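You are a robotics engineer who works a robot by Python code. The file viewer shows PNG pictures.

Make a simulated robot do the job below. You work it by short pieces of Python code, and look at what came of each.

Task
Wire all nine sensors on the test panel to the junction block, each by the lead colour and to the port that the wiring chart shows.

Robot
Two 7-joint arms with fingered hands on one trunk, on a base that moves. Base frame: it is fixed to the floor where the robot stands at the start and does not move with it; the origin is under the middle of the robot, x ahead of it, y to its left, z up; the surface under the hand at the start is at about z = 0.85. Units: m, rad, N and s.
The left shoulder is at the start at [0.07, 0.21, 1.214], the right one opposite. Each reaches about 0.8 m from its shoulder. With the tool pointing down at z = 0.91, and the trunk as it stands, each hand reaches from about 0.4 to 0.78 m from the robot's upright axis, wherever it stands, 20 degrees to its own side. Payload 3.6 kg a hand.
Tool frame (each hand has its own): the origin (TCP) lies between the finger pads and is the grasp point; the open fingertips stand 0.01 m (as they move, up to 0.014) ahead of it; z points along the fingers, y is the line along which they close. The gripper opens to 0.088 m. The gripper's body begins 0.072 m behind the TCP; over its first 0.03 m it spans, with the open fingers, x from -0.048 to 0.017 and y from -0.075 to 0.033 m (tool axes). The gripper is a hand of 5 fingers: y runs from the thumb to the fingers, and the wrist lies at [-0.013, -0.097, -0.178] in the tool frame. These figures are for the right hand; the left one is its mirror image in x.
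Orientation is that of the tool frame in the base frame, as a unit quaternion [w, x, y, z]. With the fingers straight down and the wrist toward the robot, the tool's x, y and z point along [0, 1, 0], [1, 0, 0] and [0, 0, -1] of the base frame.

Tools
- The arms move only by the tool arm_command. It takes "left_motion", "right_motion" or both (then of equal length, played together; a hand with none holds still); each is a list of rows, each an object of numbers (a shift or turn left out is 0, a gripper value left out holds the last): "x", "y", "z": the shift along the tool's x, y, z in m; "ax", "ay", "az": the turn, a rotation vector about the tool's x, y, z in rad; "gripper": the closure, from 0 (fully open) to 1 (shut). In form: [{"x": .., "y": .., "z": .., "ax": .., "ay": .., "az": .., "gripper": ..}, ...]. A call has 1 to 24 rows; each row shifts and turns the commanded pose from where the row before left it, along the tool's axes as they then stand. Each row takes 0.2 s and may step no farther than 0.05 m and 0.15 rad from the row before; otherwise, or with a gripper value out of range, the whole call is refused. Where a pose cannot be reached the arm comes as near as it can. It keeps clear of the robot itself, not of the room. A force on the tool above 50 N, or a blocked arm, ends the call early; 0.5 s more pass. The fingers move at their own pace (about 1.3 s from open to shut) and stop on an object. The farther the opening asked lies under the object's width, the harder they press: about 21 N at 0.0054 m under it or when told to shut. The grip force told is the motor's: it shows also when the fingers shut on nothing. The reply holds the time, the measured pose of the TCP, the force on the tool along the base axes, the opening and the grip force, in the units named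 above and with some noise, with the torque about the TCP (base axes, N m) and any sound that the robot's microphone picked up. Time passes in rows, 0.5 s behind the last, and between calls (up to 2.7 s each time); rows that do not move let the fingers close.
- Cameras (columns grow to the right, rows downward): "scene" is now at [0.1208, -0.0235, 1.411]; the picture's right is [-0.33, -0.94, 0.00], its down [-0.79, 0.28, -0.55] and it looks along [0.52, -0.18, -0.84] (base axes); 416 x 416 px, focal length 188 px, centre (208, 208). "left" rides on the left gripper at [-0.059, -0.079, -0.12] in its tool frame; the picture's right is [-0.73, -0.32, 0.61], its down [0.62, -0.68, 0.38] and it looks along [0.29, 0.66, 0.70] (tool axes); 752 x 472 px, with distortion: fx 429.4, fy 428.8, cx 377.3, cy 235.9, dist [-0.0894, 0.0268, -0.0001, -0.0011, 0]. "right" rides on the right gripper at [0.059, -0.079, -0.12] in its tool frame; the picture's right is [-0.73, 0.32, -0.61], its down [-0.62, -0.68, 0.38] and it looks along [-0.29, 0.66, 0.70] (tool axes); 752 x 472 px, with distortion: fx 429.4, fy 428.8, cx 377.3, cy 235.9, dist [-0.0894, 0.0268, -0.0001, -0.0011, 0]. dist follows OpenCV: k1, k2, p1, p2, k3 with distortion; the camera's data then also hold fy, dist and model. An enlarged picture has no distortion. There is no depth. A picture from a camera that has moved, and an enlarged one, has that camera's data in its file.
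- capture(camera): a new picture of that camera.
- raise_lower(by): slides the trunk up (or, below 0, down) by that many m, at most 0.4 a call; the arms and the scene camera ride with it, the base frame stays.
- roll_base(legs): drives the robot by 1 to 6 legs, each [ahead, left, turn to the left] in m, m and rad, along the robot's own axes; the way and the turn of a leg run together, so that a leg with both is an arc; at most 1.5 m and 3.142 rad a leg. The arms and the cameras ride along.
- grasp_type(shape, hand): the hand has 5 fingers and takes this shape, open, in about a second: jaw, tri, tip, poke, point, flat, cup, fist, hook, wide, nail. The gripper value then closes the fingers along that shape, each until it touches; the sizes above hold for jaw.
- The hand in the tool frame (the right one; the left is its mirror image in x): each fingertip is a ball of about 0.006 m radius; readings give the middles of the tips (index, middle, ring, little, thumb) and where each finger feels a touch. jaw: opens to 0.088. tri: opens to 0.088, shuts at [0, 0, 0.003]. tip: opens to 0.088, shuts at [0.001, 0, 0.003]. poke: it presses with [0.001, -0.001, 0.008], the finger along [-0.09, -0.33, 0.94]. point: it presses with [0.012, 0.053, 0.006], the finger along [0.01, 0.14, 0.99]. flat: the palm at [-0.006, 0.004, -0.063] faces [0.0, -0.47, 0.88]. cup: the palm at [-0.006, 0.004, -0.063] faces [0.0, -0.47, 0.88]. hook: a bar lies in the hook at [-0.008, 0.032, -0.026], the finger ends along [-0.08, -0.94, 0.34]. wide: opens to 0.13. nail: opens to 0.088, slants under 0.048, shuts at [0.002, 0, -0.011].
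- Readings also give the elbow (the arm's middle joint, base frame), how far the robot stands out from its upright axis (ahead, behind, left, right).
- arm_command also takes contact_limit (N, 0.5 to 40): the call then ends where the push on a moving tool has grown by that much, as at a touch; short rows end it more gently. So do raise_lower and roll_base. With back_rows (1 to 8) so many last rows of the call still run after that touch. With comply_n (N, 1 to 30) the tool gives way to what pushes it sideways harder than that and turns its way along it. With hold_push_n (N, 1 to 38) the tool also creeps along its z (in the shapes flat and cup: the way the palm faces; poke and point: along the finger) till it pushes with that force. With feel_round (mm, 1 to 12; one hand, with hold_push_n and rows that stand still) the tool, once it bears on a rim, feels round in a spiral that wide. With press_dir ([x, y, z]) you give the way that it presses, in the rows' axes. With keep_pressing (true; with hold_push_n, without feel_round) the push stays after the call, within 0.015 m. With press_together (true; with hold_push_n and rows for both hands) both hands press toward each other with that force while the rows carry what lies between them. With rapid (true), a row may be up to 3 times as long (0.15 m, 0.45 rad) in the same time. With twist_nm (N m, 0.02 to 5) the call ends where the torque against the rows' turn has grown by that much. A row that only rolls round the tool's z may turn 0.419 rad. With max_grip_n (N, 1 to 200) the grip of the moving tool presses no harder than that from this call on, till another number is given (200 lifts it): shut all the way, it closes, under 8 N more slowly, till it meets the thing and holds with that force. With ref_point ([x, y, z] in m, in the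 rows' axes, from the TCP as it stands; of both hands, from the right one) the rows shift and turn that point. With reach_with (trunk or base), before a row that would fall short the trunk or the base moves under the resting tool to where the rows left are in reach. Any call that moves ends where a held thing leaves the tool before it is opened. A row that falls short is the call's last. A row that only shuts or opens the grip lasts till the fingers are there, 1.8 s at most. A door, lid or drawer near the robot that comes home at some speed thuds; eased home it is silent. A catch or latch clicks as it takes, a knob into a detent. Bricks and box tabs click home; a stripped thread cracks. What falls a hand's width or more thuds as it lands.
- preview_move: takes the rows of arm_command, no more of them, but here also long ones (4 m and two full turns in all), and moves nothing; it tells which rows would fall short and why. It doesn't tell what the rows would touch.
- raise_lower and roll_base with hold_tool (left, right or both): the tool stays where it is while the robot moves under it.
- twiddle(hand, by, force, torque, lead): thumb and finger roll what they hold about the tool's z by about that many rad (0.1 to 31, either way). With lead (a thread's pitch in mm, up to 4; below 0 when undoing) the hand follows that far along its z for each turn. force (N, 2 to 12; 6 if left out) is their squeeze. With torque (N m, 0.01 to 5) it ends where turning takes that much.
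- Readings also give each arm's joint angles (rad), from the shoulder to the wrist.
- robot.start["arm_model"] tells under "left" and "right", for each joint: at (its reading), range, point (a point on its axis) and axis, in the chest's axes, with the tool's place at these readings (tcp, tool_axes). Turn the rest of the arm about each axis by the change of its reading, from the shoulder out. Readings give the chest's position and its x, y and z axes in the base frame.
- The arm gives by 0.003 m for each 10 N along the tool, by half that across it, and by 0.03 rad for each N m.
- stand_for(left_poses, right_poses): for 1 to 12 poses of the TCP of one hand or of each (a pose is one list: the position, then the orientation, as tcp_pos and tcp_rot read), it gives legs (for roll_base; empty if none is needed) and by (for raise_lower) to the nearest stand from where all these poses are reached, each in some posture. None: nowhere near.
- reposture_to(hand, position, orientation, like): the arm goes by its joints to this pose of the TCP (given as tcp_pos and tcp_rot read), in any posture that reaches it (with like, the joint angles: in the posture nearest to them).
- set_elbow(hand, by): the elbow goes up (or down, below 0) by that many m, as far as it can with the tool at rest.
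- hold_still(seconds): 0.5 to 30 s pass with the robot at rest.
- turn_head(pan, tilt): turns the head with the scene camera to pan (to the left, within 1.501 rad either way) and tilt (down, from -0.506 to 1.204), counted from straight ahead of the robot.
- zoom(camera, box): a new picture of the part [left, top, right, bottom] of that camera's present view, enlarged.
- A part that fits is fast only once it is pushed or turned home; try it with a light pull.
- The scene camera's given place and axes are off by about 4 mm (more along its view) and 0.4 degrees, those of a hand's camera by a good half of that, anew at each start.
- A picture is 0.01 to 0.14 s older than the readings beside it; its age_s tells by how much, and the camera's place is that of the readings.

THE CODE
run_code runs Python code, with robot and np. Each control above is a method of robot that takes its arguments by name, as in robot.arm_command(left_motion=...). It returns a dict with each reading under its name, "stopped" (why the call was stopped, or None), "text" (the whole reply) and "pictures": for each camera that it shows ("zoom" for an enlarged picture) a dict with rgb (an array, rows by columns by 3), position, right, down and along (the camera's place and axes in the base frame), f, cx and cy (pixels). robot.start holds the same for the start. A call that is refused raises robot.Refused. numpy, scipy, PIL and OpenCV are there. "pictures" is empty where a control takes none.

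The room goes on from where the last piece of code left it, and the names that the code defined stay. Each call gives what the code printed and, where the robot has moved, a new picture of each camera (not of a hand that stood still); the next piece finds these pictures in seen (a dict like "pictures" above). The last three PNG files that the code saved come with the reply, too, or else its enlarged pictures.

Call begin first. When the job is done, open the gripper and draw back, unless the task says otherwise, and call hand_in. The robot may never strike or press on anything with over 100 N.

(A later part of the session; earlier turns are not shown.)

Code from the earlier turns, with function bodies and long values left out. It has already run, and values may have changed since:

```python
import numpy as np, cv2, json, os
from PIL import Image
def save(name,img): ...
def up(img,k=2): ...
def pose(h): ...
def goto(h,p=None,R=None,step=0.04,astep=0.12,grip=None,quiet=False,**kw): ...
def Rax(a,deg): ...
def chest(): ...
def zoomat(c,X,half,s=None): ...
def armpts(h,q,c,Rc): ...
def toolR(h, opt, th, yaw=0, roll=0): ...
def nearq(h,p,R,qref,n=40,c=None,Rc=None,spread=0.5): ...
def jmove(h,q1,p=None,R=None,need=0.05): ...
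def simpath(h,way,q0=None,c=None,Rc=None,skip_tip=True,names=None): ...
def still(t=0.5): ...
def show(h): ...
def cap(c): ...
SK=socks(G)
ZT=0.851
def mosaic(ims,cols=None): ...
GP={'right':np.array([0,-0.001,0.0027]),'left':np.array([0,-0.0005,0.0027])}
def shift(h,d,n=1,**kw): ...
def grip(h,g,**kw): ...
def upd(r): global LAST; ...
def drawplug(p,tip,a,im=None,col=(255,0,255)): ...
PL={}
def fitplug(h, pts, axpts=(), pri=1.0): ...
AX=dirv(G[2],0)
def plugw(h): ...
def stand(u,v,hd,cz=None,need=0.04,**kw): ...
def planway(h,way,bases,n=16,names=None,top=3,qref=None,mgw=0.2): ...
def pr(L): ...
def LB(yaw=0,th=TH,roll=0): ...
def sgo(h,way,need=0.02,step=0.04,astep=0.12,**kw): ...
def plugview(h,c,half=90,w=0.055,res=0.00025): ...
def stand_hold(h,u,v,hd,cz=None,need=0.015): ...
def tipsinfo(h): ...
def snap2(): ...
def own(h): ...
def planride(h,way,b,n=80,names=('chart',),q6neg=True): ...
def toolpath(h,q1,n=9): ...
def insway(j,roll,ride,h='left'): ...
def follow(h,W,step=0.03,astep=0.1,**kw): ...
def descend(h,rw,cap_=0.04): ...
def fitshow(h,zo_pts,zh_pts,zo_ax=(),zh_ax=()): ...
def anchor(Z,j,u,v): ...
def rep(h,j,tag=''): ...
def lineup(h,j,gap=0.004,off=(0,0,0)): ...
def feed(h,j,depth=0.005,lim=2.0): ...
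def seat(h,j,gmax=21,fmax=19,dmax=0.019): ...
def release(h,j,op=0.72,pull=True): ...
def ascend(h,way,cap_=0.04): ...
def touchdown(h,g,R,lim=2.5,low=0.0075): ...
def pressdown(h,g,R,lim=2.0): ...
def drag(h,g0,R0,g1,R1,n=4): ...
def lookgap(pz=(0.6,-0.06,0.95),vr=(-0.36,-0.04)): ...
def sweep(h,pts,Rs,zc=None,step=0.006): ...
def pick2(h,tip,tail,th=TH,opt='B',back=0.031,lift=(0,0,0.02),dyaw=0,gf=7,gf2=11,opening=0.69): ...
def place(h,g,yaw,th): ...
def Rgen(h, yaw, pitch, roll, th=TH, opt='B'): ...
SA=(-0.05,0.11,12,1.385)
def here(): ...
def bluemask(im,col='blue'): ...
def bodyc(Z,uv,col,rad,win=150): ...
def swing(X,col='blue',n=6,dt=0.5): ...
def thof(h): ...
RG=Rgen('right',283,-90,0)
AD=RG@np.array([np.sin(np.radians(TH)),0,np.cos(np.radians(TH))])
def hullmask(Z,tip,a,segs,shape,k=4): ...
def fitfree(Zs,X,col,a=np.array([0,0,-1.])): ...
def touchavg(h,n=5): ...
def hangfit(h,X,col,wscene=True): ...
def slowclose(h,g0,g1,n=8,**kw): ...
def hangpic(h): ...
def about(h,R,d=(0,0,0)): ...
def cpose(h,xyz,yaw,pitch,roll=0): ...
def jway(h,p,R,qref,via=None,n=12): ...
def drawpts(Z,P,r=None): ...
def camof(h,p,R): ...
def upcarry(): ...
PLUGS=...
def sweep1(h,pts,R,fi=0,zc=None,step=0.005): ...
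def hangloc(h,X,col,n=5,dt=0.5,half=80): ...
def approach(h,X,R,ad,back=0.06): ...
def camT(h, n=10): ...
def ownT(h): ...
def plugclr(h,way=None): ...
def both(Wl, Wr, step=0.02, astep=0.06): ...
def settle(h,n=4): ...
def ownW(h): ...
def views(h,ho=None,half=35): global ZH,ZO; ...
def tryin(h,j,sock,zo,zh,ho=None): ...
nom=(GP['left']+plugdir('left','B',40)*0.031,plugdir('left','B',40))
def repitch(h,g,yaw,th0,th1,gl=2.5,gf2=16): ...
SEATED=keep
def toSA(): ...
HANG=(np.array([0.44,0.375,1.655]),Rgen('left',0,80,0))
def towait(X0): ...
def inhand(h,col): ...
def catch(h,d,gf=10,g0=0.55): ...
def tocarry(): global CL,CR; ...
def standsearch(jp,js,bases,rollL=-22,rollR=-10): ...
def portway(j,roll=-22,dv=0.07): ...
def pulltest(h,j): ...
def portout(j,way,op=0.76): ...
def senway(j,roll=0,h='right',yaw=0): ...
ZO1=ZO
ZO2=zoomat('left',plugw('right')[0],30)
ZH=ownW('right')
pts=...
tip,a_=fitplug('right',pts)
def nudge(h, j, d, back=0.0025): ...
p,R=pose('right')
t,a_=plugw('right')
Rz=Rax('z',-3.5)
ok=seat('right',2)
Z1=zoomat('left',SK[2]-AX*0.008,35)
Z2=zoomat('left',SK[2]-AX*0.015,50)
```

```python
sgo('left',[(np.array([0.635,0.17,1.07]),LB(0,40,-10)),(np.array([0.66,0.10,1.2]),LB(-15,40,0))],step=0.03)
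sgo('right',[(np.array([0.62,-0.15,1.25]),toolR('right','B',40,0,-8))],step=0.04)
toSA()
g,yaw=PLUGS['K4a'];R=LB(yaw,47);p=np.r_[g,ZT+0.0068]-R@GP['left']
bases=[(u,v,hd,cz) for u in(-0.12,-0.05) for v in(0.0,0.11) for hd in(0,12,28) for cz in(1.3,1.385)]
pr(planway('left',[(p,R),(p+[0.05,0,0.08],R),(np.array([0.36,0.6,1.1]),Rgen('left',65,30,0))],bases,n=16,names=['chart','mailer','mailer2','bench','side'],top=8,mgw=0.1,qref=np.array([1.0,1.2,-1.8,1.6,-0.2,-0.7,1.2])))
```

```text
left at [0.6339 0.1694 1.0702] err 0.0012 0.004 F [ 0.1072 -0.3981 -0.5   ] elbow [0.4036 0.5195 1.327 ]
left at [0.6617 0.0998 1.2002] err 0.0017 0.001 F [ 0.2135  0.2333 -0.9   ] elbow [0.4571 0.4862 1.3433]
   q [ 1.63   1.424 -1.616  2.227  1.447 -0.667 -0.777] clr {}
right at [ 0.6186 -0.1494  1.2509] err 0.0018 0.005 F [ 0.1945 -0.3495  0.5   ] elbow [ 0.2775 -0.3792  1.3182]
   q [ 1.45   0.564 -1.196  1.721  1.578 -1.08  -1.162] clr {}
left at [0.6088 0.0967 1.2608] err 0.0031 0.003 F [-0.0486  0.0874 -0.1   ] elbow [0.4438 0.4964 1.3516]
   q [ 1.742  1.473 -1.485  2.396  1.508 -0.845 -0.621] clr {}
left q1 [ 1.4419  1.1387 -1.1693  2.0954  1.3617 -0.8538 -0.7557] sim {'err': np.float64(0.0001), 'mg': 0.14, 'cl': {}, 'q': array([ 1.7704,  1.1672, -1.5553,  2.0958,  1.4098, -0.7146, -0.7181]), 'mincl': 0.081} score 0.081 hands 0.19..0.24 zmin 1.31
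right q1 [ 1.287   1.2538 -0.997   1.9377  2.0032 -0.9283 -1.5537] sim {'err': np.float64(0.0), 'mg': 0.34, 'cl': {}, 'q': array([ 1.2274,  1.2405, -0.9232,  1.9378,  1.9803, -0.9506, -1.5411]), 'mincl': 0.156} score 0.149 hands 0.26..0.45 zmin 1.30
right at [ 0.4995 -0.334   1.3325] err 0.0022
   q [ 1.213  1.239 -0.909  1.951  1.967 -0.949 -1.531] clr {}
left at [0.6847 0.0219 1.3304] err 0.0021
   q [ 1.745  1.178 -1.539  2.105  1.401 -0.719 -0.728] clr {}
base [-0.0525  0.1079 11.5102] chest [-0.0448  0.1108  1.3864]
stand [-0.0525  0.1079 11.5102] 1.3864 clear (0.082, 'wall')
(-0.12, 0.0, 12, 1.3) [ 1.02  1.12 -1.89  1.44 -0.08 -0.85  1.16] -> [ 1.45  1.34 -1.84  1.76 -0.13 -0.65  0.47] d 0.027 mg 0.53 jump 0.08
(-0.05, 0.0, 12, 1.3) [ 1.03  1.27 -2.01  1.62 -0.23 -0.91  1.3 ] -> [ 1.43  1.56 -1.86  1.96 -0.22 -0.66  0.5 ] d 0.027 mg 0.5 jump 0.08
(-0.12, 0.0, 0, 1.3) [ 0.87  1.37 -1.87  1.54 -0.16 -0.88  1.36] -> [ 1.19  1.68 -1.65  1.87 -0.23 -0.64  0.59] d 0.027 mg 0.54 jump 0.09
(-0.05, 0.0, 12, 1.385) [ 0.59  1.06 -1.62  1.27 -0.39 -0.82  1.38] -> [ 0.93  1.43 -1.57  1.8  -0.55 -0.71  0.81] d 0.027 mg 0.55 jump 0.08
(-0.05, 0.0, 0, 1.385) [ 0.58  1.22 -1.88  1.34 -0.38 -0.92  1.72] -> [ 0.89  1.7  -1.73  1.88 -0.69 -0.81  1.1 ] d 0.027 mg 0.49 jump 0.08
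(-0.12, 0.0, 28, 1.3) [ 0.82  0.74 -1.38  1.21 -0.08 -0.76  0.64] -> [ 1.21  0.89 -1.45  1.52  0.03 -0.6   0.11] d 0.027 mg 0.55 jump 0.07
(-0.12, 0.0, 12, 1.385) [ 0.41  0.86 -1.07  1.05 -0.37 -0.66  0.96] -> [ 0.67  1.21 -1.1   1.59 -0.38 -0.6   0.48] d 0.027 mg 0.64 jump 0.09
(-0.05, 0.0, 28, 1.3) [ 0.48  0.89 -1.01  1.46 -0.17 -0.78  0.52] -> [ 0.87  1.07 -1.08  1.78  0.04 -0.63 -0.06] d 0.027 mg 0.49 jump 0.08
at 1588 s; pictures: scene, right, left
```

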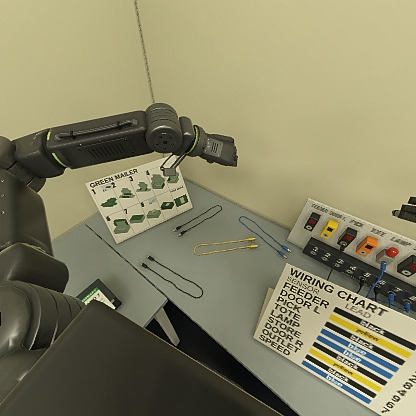

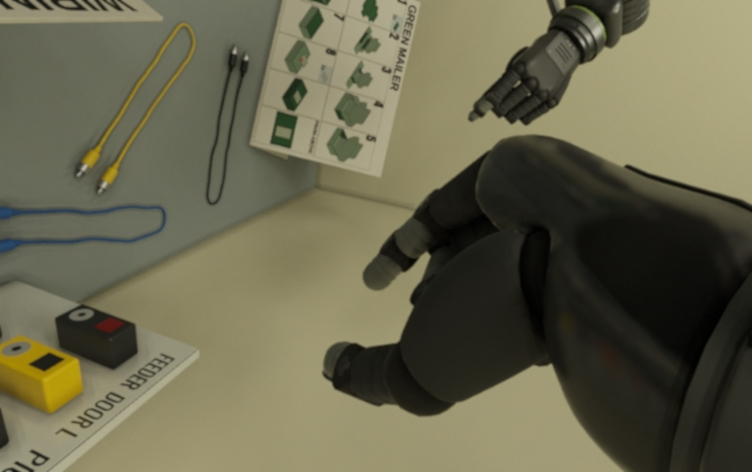

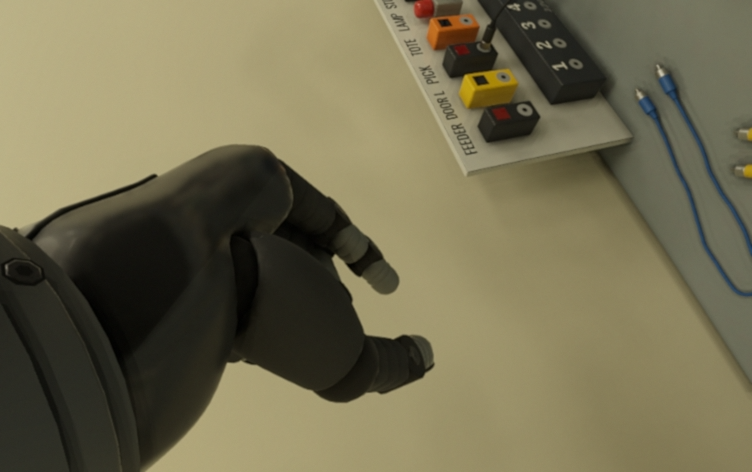

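```python
stand(-0.05,0.0,12,1.335);upd(robot.turn_head(pan=1.15,tilt=0.8))
S=cap('scene');R=LB(yaw,47);p=np.r_[g,0.915]
q,_=nearq('left',p,R,np.array([0.9,1.25,-1.8,1.6,-0.25,-0.9,1.3]));print(q)
c,Rc=chest();P,rad=armpts('left',q,c,Rc);print(np.round(P[[7,15,-2]],3))
save('a.png',up(drawpts(S,P[6:]),2))
```

```text
base [-0.0421 -0.0008 11.1664] chest [-0.0437  0.0032  1.3887]
stand [-0.0421 -0.0008 11.1664] 1.3341 clear (0.164, 'chart')
[ 0.9017  1.3688 -1.8246  1.7069 -0.2166 -0.9042  1.2105]
[[-0.013  0.521  1.274]
 [ 0.167  0.489  1.045]
 [ 0.182  0.478  0.958]]
at 1593 s; pictures: scene, right, left, a.png
```

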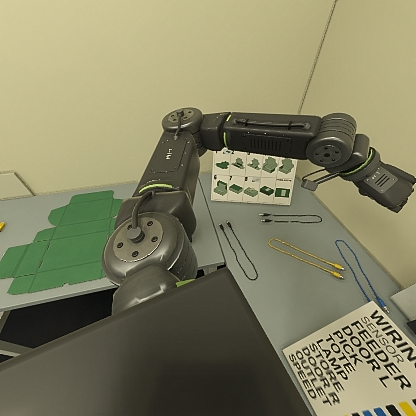

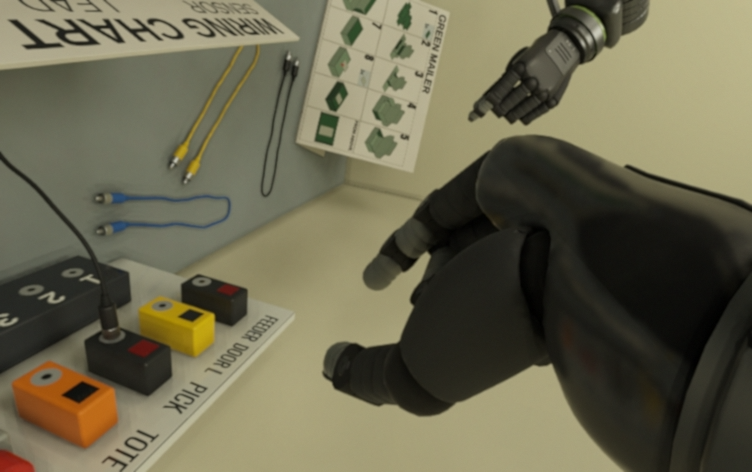

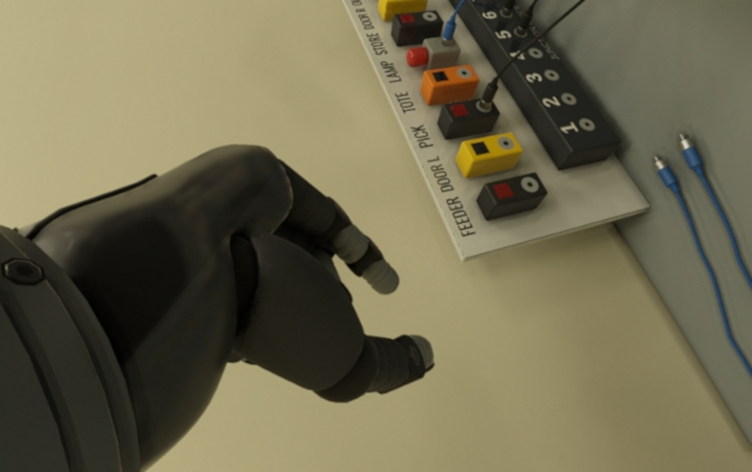

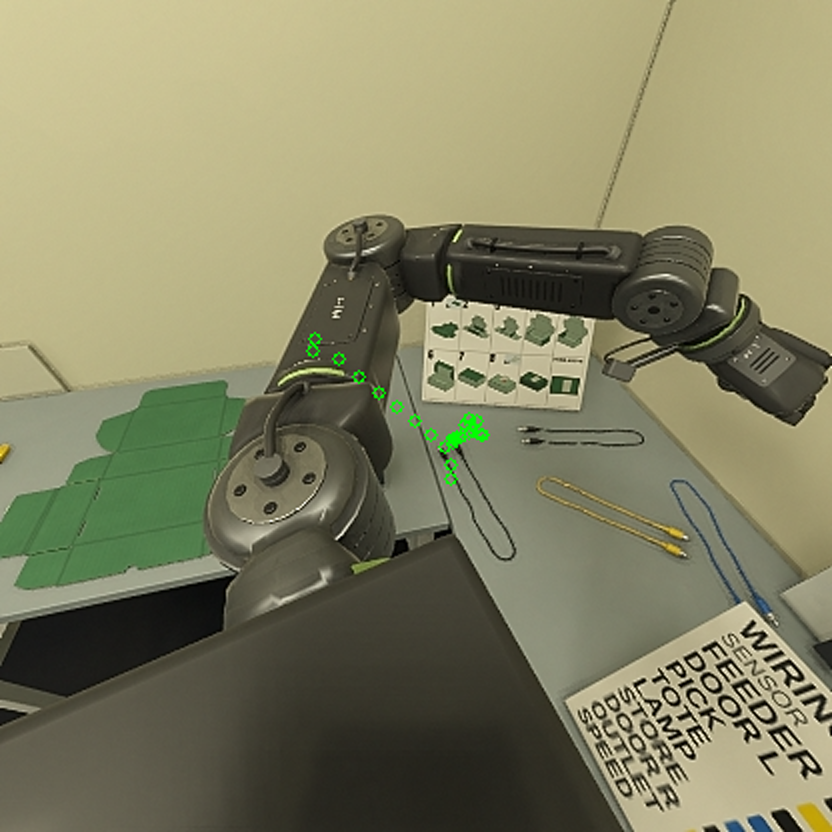

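```python
upd(robot.turn_head(pan=0.7,tilt=0.8));grip('left',0.69)
jmove('left',q,p+[0,0,0.05],R);sgo('left',[(p,R)]);settle('left',2)
save('a.png',plugview('left',[*g,ZT+0.007],half=100,w=0.05))
```

```text
left at [0.2528 0.6183 0.9656] q [0.939, 1.499, -1.74, 1.869, -0.112, -0.918, 1.051]
left at [0.253  0.6173 0.9153] err 0.0008 0.008 F [-0.4666  0.427   0.8   ] elbow [-0.019   0.5243  1.2727]
   q [ 0.852  1.381 -1.766  1.721 -0.222 -0.902  1.196] clr {'bench': (0.058, 17)}
at 1600 s; pictures: scene, left, a.png
```

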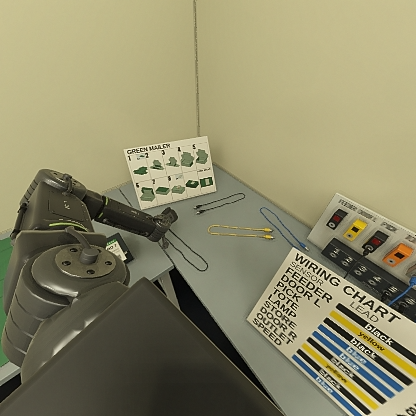

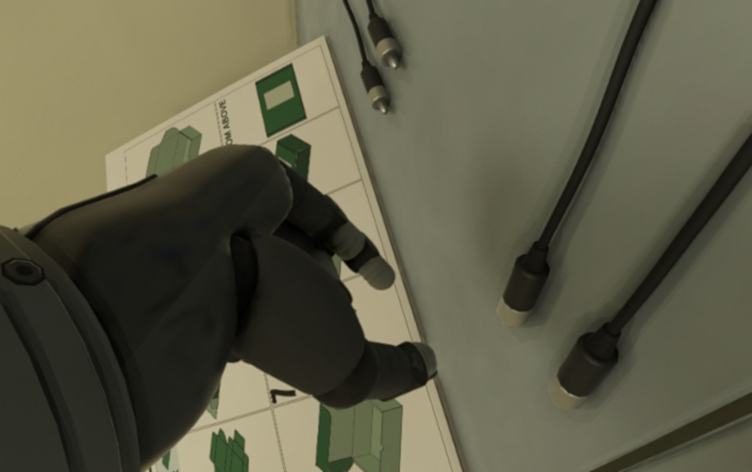

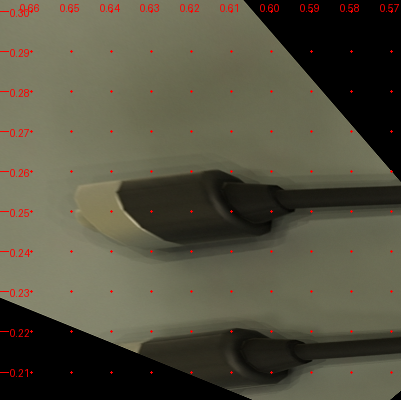

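```python
ok=pick2('left',(0.249,0.649),(0.2532,0.598),th=47,gf=9,gf2=19);show('left')
save('a.png',drawplug(ownT('left'),*nom))
if ok:
    W=[(np.array([0.32,0.60,0.93]),Rgen('left',82,12,0)),(np.array([0.36,0.56,1.08]),Rgen('left',62,30,0))]
    s=simpath('left',W);print(s);assert s['mincl']>0.02 and s['err']<0.003
    follow('left',W,step=0.015,astep=0.05);tipsinfo('left')
```

```text
elbow: now d 0.158 mg 0.51 ok True; best dz 0.000 d 0.158 mg 0.51 ok True
STOPPED: stopped in row 11 (left hand): the force on the tool changed by as much as was asked; the commanded pose now lies on the row's line, as far along as the tool got
w 0.0262 gf 0.0 idx [0.27   0.6189 0.8571] th [0.2317 0.6139 0.8563] touch [array([0.2716, 0.6217, 0.8503]), array([0.2274, 0.6171, 0.8501])] F [0.3 0.3 2.2]
w 0.0060 gf 8.9 idx [0.2633 0.6185 0.8563] th [0.2425 0.6175 0.8577] touch [array([0.2606, 0.6202, 0.8562]), array([0.2461, 0.6171, 0.8577])] F [ 0.5 -0.1  2.9]
w 0.0055 gf 8.6 idx [0.2643 0.6182 0.8823] th [0.2436 0.6164 0.8833] touch [array([0.2612, 0.6177, 0.8825]), array([0.2478, 0.6172, 0.8823])] F [-0.  -0.1 -0. ]
HELD
   q [ 0.775  1.309 -1.745  1.63  -0.276 -0.894  1.272] clr {'bench': (0.028, 17), 'side': (0.054, 31)}
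{'err': np.float64(0.0), 'mg': 0.51, 'cl': {}, 'q': array([ 1.0441,  1.5104, -1.6571,  2.002 , -0.475 , -0.7642,  0.7023]), 'mincl': 0.062}
left at [0.3588 0.5607 1.0798] err 0.0014
   q [ 0.972  1.52  -1.583  2.011 -0.473 -0.764  0.698] clr {}
w 0.0055 gf 8.7 idx [0.3699 0.5585 1.0784] th [0.3513 0.5677 1.0794] touch [array([0.367 , 0.5594, 1.0789]), array([0.3553, 0.5657, 1.0785])] F [-0.  -0.1 -0. ]
at 1616 s; pictures: scene, left, a.png
```

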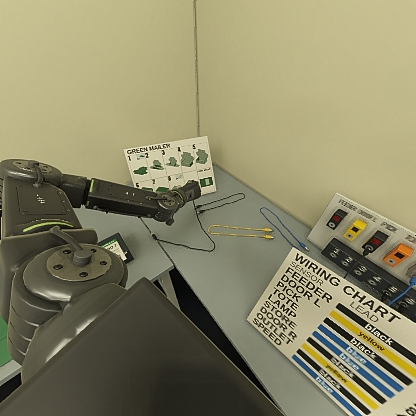

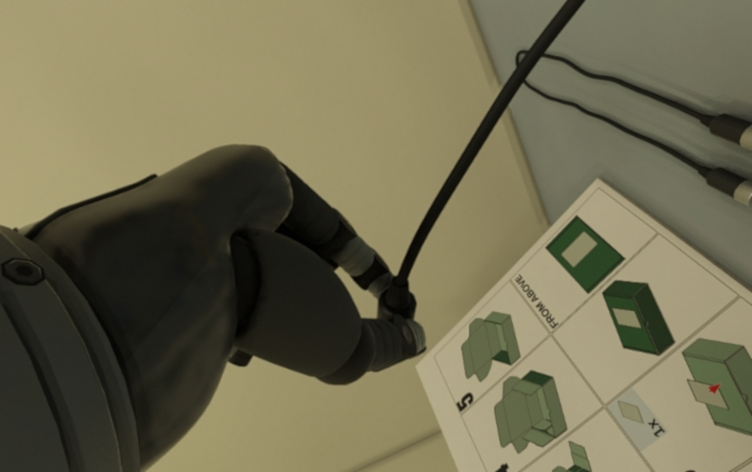

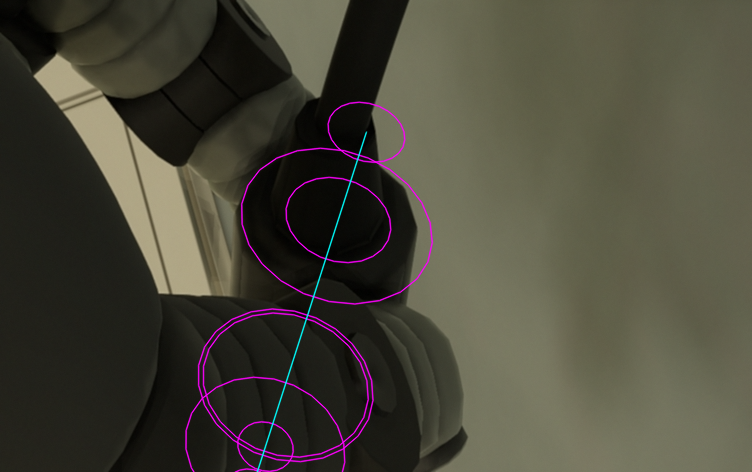

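```python
W=[(np.array([0.42,0.42,1.22]),Rgen('left',32,48,0))];s=simpath('left',W);print(s);assert s['mincl']>0.03 and s['err']<0.003
follow('left',W,step=0.015,astep=0.05)
stand(*SA);upd(robot.turn_head(pan=0.35,tilt=0.6));tipsinfo('left')
W=[(np.array([0.42,0.47,1.39]),Rgen('left',18,68,0))];W2=[(np.array([0.42,0.465,1.46]),Rgen('left',14,74,0))]
s=simpath('left',W+W2+[HANG]);print(s);assert s['mincl']>0.03 and s['err']<0.003
follow('left',W,step=0.01,astep=0.05);still(1)
```

```text
{'err': np.float64(0.0), 'mg': 0.29, 'cl': {}, 'q': array([ 1.1163,  1.511 , -1.4541,  2.223 , -0.6466, -0.5012,  0.5011]), 'mincl': 0.202}
left at [0.4199 0.4195 1.2194] err 0.0008
   q [ 1.073  1.525 -1.408  2.234 -0.648 -0.494  0.501] clr {}
base [-0.0533  0.1147 11.7967] chest [-0.0526  0.1133  1.3837]
stand [-0.0533  0.1147 11.7967] 1.3837 clear (0.165, 'chart')
w 0.0059 gf 8.3 idx [0.4162 0.5302 1.2693] th [0.4039 0.5469 1.2693] touch [array([0.4138, 0.5321, 1.2698]), array([0.4059, 0.543 , 1.2699])] F [-0.  -0.1 -0. ]
{'err': np.float64(0.0002), 'mg': 0.25, 'cl': {}, 'q': array([ 1.935 ,  1.1017, -1.3706,  1.9209, -0.6555,  0.0166,  0.686 ]), 'mincl': 0.308}
left at [0.4201 0.4697 1.3891] err 0.0010
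   q [ 1.103  1.471 -1.213  2.255 -1.072 -0.374  0.749] clr {}
at 1628 s; pictures: scene, right, left
```

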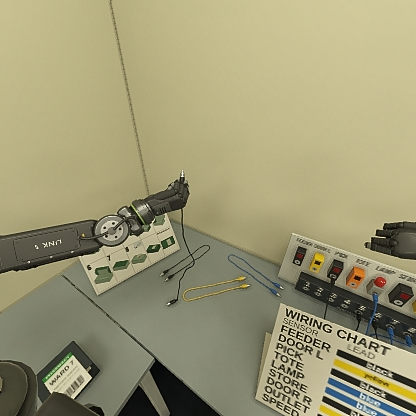

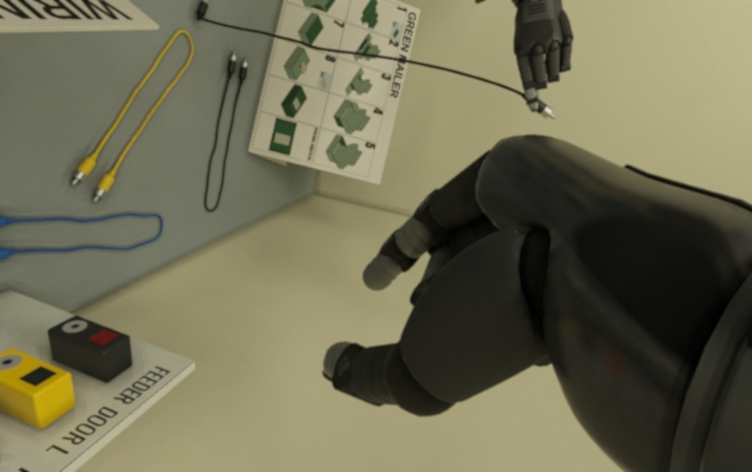

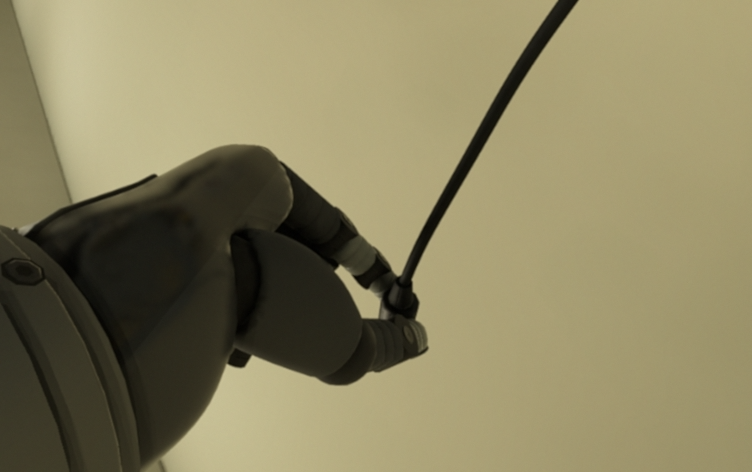

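```python
follow('left',W2,step=0.004,astep=0.03)
follow('left',[HANG],step=0.008,astep=0.03);tipsinfo('left');show('left')
X0=np.array([0.435,0.378,1.09]);towait(X0);still(12)
X1=hangloc('right',X0,'black',5)
```

```text
left at [0.419  0.4653 1.4594] err 0.0012
   q [ 1.157  1.461 -1.075  2.211 -1.232 -0.257  0.972] clr {}
left at [0.4399 0.3741 1.6556] err 0.0011
   q [ 1.97   1.112 -1.401  1.93  -0.593  0.012  0.634] clr {}
w 0.0060 gf 8.6 idx [0.4445 0.364  1.6567] th [0.4426 0.384  1.6568] touch [array([0.443 , 0.3671, 1.657 ]), array([0.4428, 0.3805, 1.6571])] F [ 0.1  0.1 -0.4]
   q [ 1.97   1.112 -1.401  1.93  -0.593  0.012  0.634] clr {}
right at [0.4496 0.3187 1.1922] q [0.932, 0.391, -1.075, 1.833, 0.613, -0.942, 1.569]
right at [0.4488 0.3146 1.0904] err 0.0037 0.007 F [ 0.8548 -0.0965  0.7   ] elbow [ 0.2828 -0.1216  1.1791]
   q [ 0.771  0.382 -1.134  1.681  0.496 -0.71   1.513] clr {'chart': (0.017, 30)}
mean [0.4327 0.3749 1.0921] range mm [0.1 0.3 0.3]
at 1661 s; pictures: scene, right, left, a.png
```

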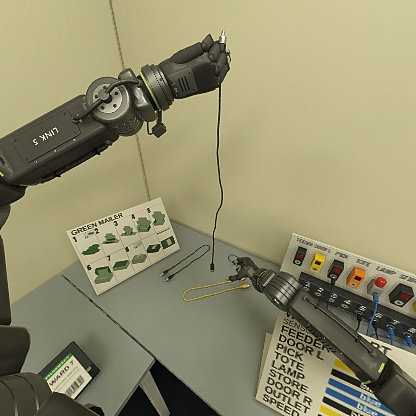

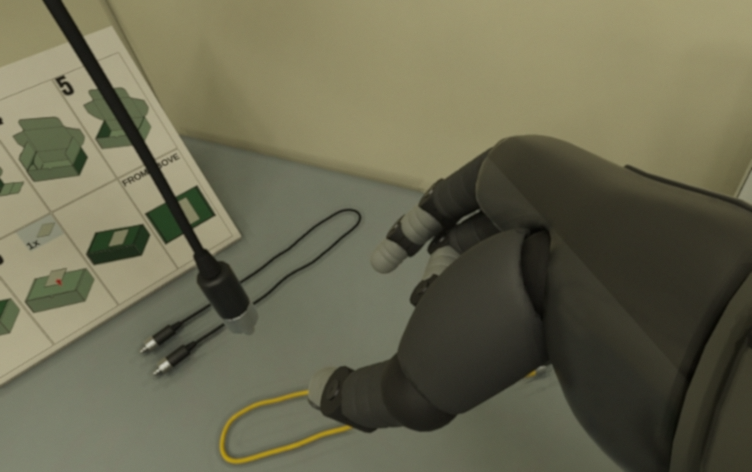

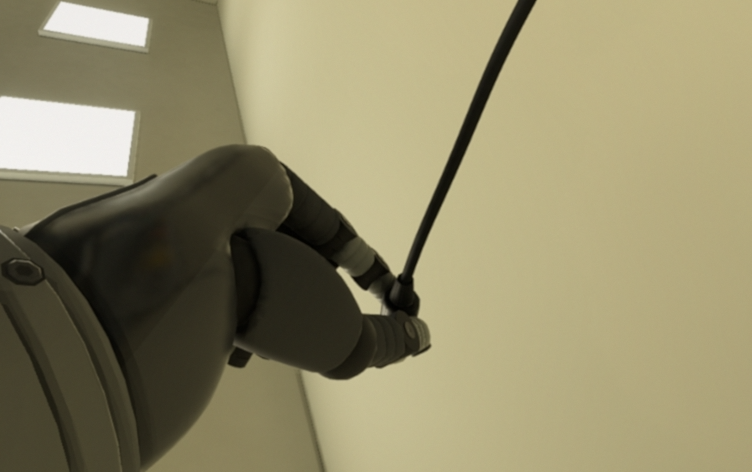

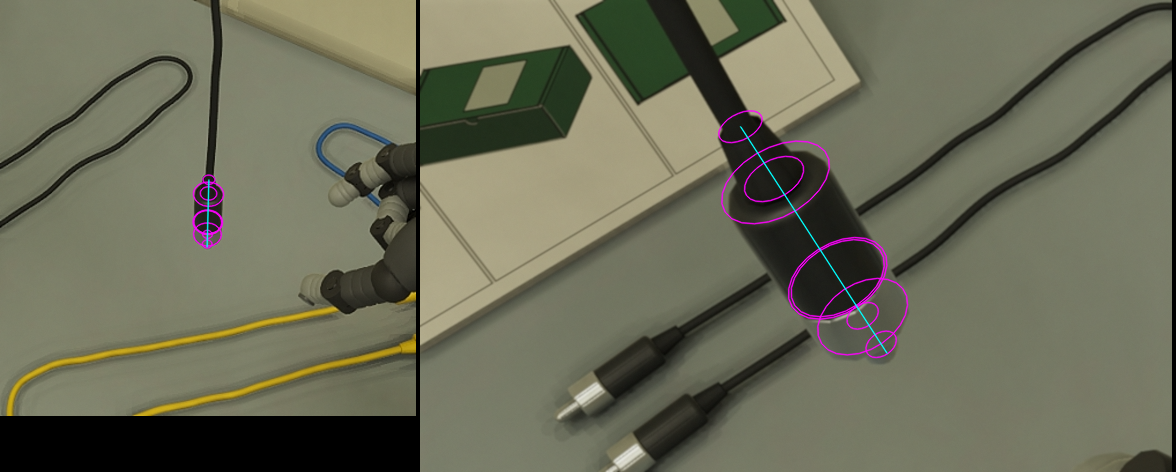

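```python
pg=approach('right',X1,RG,AD);e,a,dn=inhand('right','black')
A=np.array(Image.open('a.png'));save('a.png',mosaic([A,drawplug(ownT('left'),*nom)[:,150:600]]))
```

```text
right at [0.4434 0.3405 1.096 ] err 0.0030 0.005 F [0.3108 0.0585 0.2   ] elbow [ 0.2835 -0.105   1.176 ]
   q [ 0.766  0.309 -1.126  1.655  0.436 -0.75   1.539] clr {'chart': (0.039, 14)}
w 0.0432 gf 0.1 idx [0.4618 0.38   1.0939] th [0.4056 0.3664 1.0947] touch [None, None] F [-0.1  0.1 -0.2]
plug centre [-0.0023 -0.0012  0.0082] score 309
offset mm: along 4.3  y -0.2  outward 2.8
at 1665 s; pictures: scene, right, a.png
```

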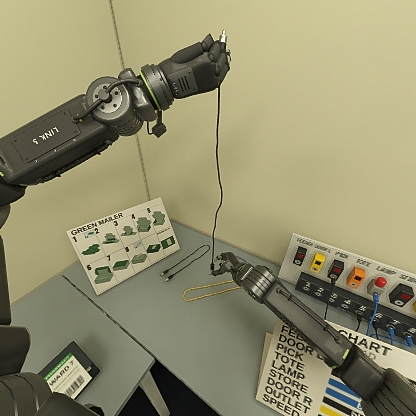

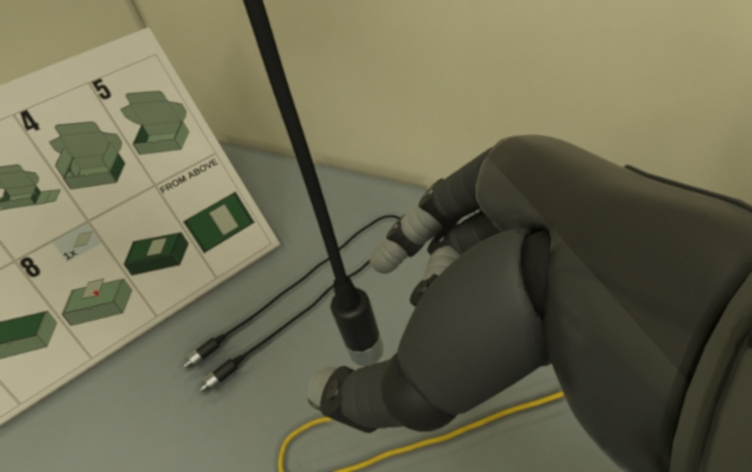

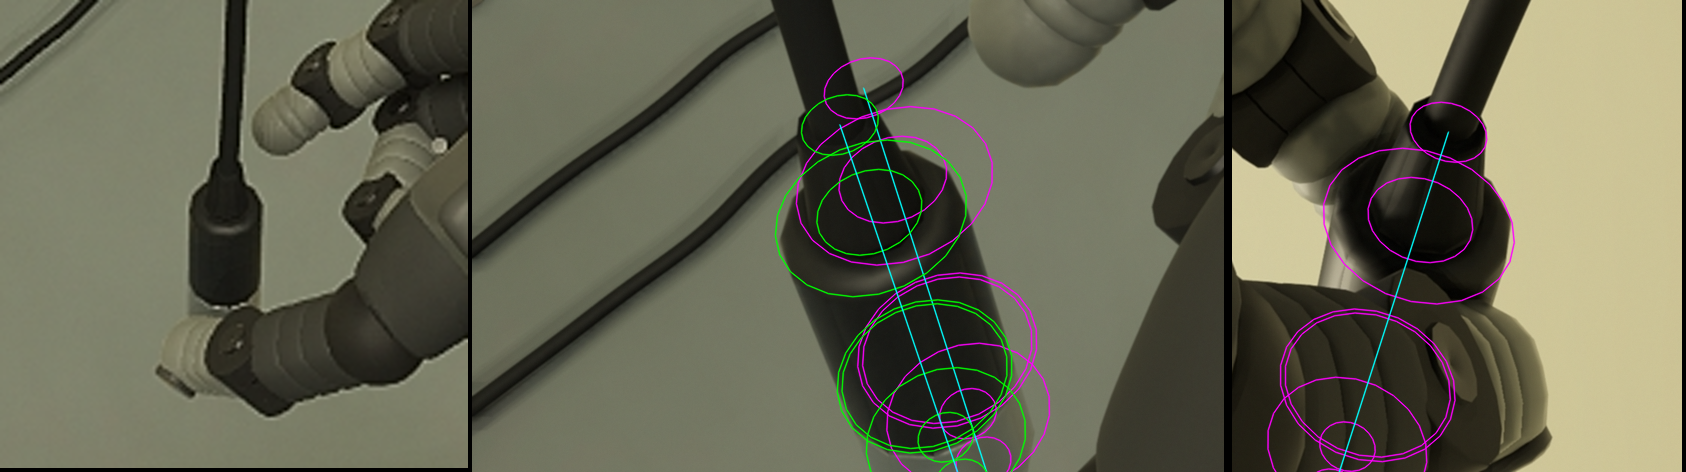

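```python
catch('right',np.array([0,-0.0002,0])+dn*0.0008+a*0.0004)
```

```text
STOPPED: stopped in row 3 (right hand): the held thing left the tool; the commanded pose is now the measured one
w 0.0001 gf 10.5 idx [0.4354 0.3753 1.0947] th [0.4294 0.3715 1.0927] touch [None, None] F [0.1 0.2 0.1]
w 0.0038 gf 8.8 idx [0.4443 0.3654 1.6569] th [0.4425 0.386  1.6575] touch [array([0.4435, 0.3687, 1.6569]), array([0.4434, 0.3819, 1.6576])] F [-0.3 -0.1 -0.7]
at 1670 s; pictures: scene, right, a.png
```

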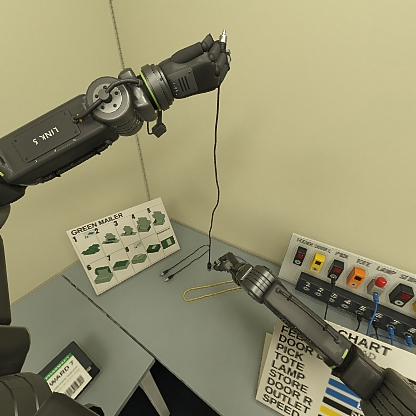

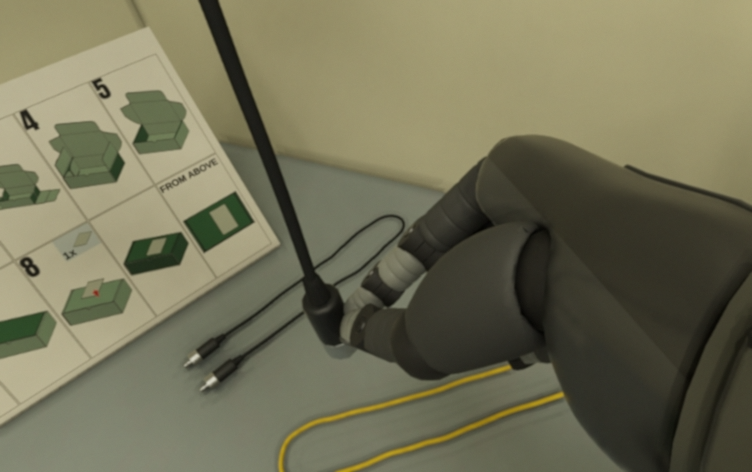

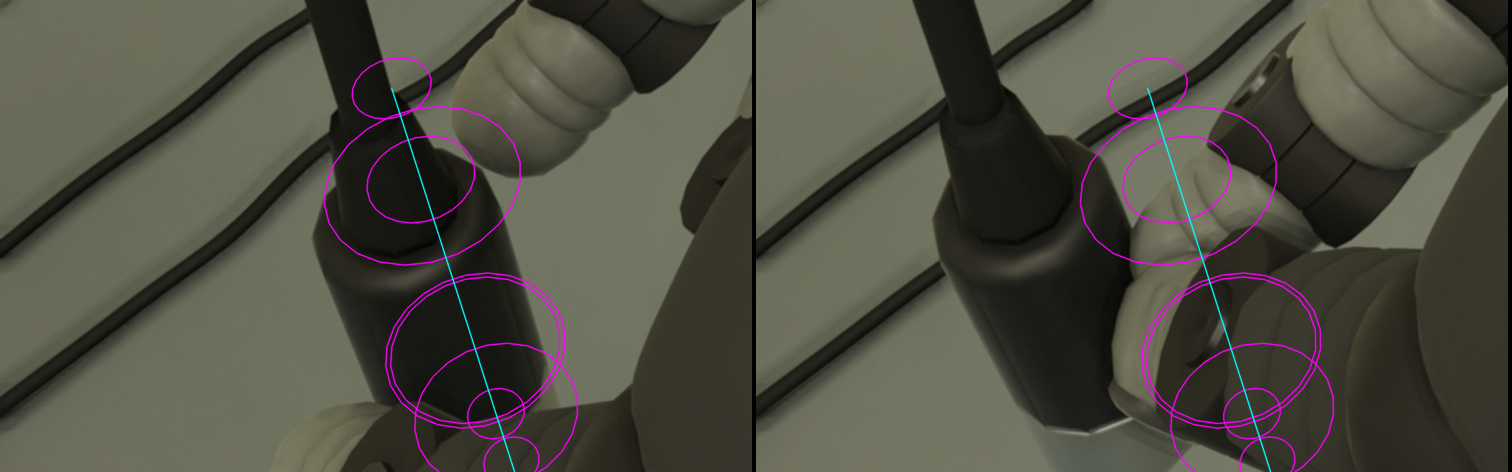

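```python
slowclose('right',0.9,0.6,n=10);still(15)
for i in range(3):
    e,a,dn=inhand('right','black');still(0.7)
tipsinfo('left')
```

```text
plug centre [-0.0001 -0.0007  0.0088] score 304
offset mm: along 3.0  y 0.3  outward 4.6
plug centre [-0.0003 -0.0005  0.0092] score 297
offset mm: along 3.4  y 0.5  outward 4.8
plug centre [-0.0002 -0.0006  0.0089] score 301
offset mm: along 3.2  y 0.4  outward 4.6
w 0.0046 gf 8.5 idx [0.4439 0.3659 1.6574] th [0.4425 0.3855 1.6577] touch [array([0.4447, 0.3703, 1.6567]), array([0.4432, 0.3827, 1.6572])] F [ 0.3  0.1 -0.7]
at 1693 s; pictures: scene, right, a.png
```

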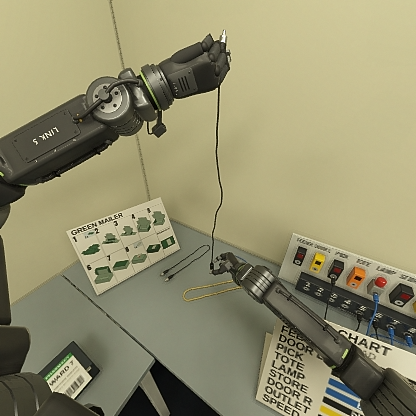

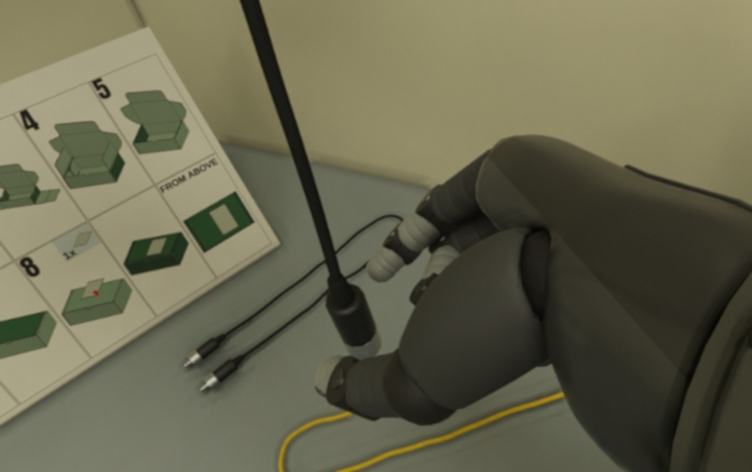

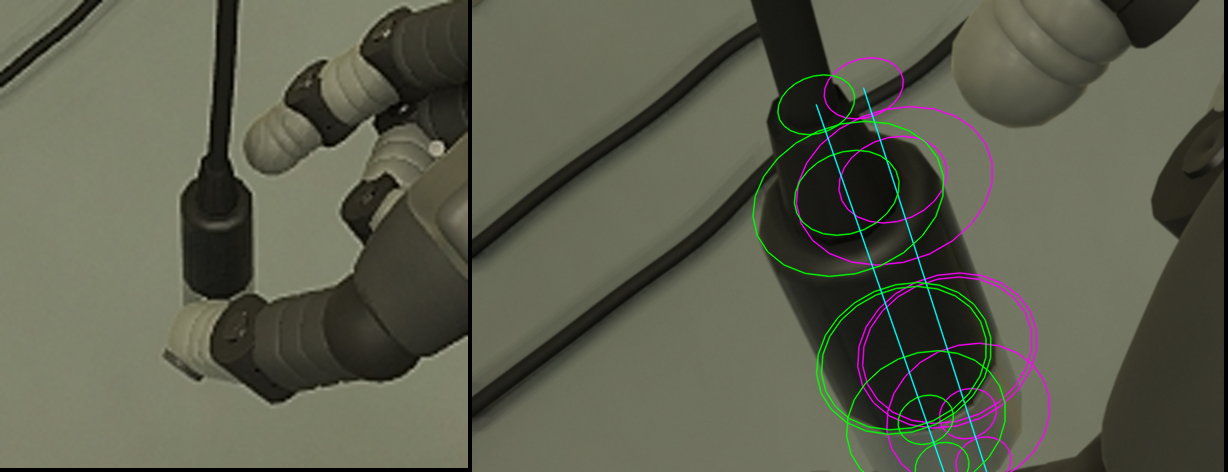

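```python
def tshift(h,d,n=3):
    d=np.array(d,float)/n;return upd(robot.arm_command(**{h+'_motion':[dict(x=float(d[0]),y=float(d[1]),z=float(d[2]))]*n}))
tshift('right',dn*0.004+np.array([0,0.001,0])+a*0.0005,4);still(2)
e,a,dn=inhand('right','black');A=np.array(Image.open('a.png'))
if e@dn<0.0016 and abs(e[1])<0.002:
    catch('right',dn*max(0,e@dn-0.0006),g0=0.62)
save('b.png',A)
```

```text
plug centre [-0.0019 -0.0013  0.0058] score 310
offset mm: along 2.4  y -0.3  outward 1.1
w 0.0126 gf 10.2 idx [0.446  0.3798 1.0932] th [0.4257 0.3746 1.0933] touch [array([0.4432, 0.3795, 1.0928]), array([0.4306, 0.3756, 1.0928])] F [-0.2  0.2  0.1]
w 0.0048 gf 8.5 idx [0.4439 0.3659 1.6574] th [0.4431 0.3872 1.6572] touch [array([0.4443, 0.3697, 1.6566]), array([0.4428, 0.3825, 1.6568])] F [ 0.1 -0.  -0.4]
at 1702 s; pictures: scene, right, a.png, b.png
```

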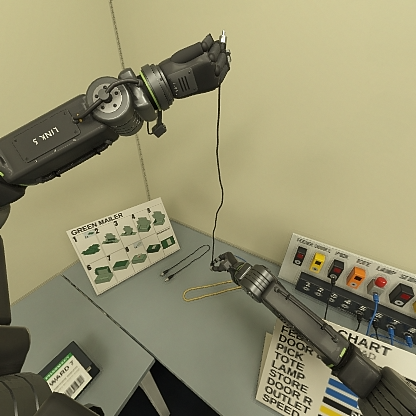

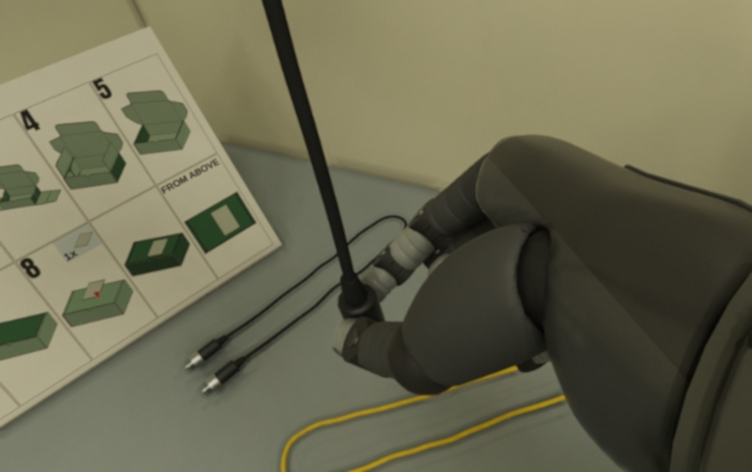

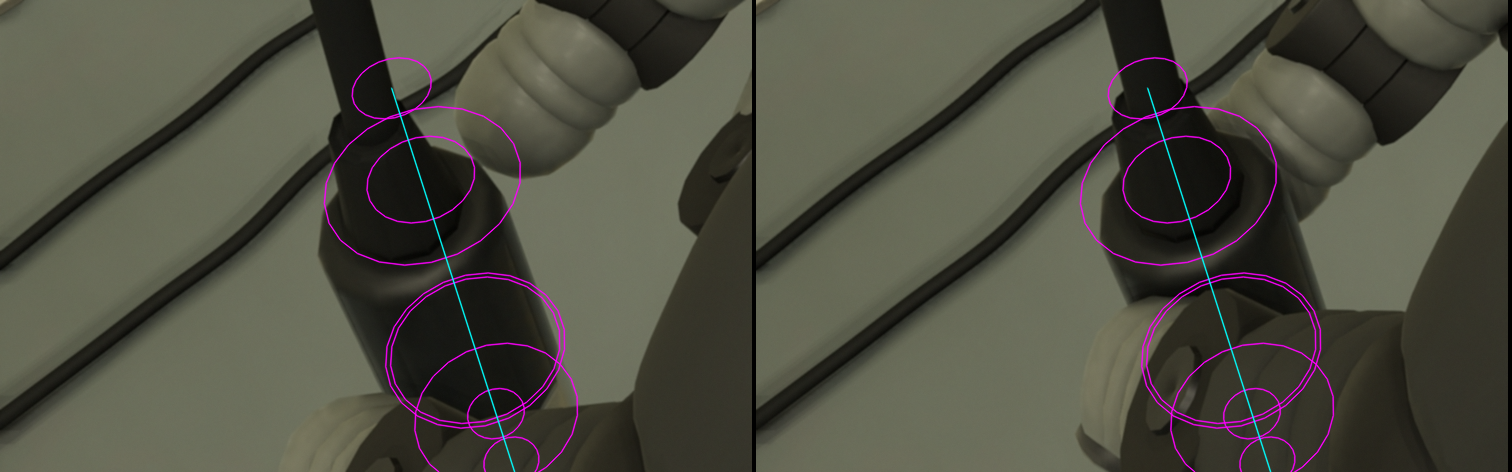

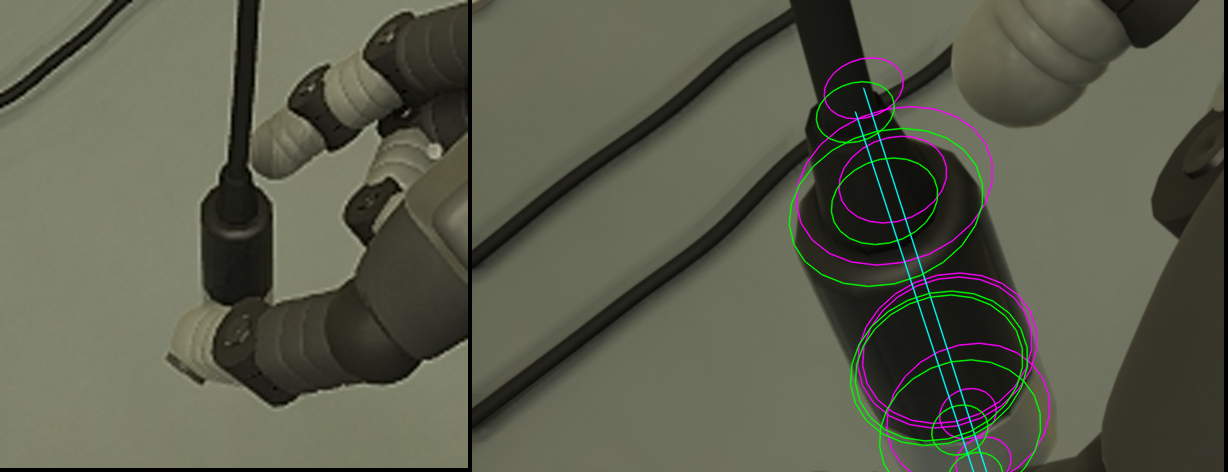

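```python
tocarry();PL['left']=nom
stand(0.115,0.06,-25,None);upd(robot.turn_head(pan=0.15,tilt=0.7))
both([(np.array([0.665,-0.02,1.39]),Rgen('left',0,42,0))],[(np.array([0.66,-0.23,1.38]),Rgen('right',0,32,0))])
upd(robot.raise_lower(by=float(1.335-chest()[0][2])));still(2);print(here())
both([(np.array([0.645,-0.02,1.25]),Rgen('left',0,30,0))],[(np.array([0.645,-0.2,1.24]),Rgen('right',0,25,-5))],step=0.015)
still(1);tipsinfo('left');tipsinfo('right')
```

```text
left at [0.4384 0.4284 1.5183] err 0.0028 0.006 F [ 0.6908 -1.4467 -1.3   ] elbow [0.0051 0.6401 1.4004]
   q [ 1.709  1.337 -1.381  2.079 -0.56   0.068  0.588] clr {}
right at [0.4479 0.3286 1.1936] err 0.0022 0.002 F [ 0.136  -0.0387 -0.1   ] elbow [ 0.3144 -0.1071  1.2143]
   q [ 0.929  0.354 -1.059  1.808  0.616 -0.951  1.55 ] clr {}
right q1 [ 1.1457  0.9745 -0.7648  1.9067  1.872  -0.8514 -1.6904] sim {'err': np.float64(0.0001), 'mg': 0.48, 'cl': {}, 'q': array([ 1.2635,  1.0308, -0.9285,  1.907 ,  1.959 , -0.7678, -1.7314]), 'mincl': 0.107} score 0.104 hands 0.34..0.36 zmin 1.20
right at [0.5117 0.0999 1.3796] err 0.0021
   q [ 1.267  1.044 -0.934  1.929  1.955 -0.759 -1.712] clr {}
left q1 [ 1.4194  1.0961 -1.2244  2.3439  0.4316 -0.8595 -0.2835] sim {'err': np.float64(0.0002), 'mg': 0.17, 'cl': {}, 'q': array([ 2.0595,  1.0929, -1.9376,  2.344 ,  0.2679, -0.7544,  0.1104]), 'mincl': 0.31} score 0.201 hands 0.28..0.36 zmin 1.39
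left at [0.4477 0.3727 1.3945] err 0.0057
   q [ 2.084  1.091 -1.941  2.346  0.284 -0.757  0.108] clr {}
w 0.0052 gf 8.2 idx [0.4547 0.365  1.3942] th [0.4461 0.3838 1.3936] touch [array([0.454 , 0.3684, 1.393 ]), array([0.4478, 0.3796, 1.3944])] F [ 0.1 -0.  -0.4]
w 0.0110 gf 9.9 idx [0.5076 0.1099 1.3784] th [0.5187 0.0919 1.3774] touch [array([0.5088, 0.1071, 1.3767]), array([0.5162, 0.0969, 1.378 ])] F [-0.2  0.2  0.1]
base [  0.1107   0.0575 -24.9872] chest [0.1146 0.0576 1.3802]
stand [  0.1107   0.0575 -24.9872] 1.3802 clear (0.086, 'wall')
left [ 0.6676 -0.0181  1.3888]    q [ 2.072  1.002 -1.915  2.407  0.295 -1.122  0.185] clr {}
right [ 0.6601 -0.2304  1.3814]    q [ 1.372  0.695 -1.065  1.686  1.733 -0.66  -1.648] clr {}
(np.float64(0.1107102035820471), np.float64(0.0575004419358816), np.float64(-24.987215860349707), np.float64(1.3372))
left [ 0.6448 -0.0195  1.2504]    q [ 1.888  0.983 -1.983  2.45   0.206 -1.145  0.342] clr {}
right [ 0.644  -0.1989  1.24  ]    q [ 1.283  0.7   -1.211  1.822  1.4   -0.609 -1.368] clr {}
w 0.0053 gf 8.2 idx [ 0.6478 -0.0295  1.2496] th [ 0.6479 -0.0098  1.2491] touch [array([ 0.648 , -0.0261,  1.2486]), array([ 0.6479, -0.014 ,  1.2503])] F [-0.2  0.1 -0.4]
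w 0.0117 gf 9.7 idx [ 0.6471 -0.1883  1.2379] th [ 0.6454 -0.2084  1.24  ] touch [array([ 0.6471, -0.191 ,  1.2377]), array([ 0.6456, -0.2039,  1.2398])] F [-0.  -0.2  0.1]
at 1736 s; pictures: scene, right, left, a.png
```

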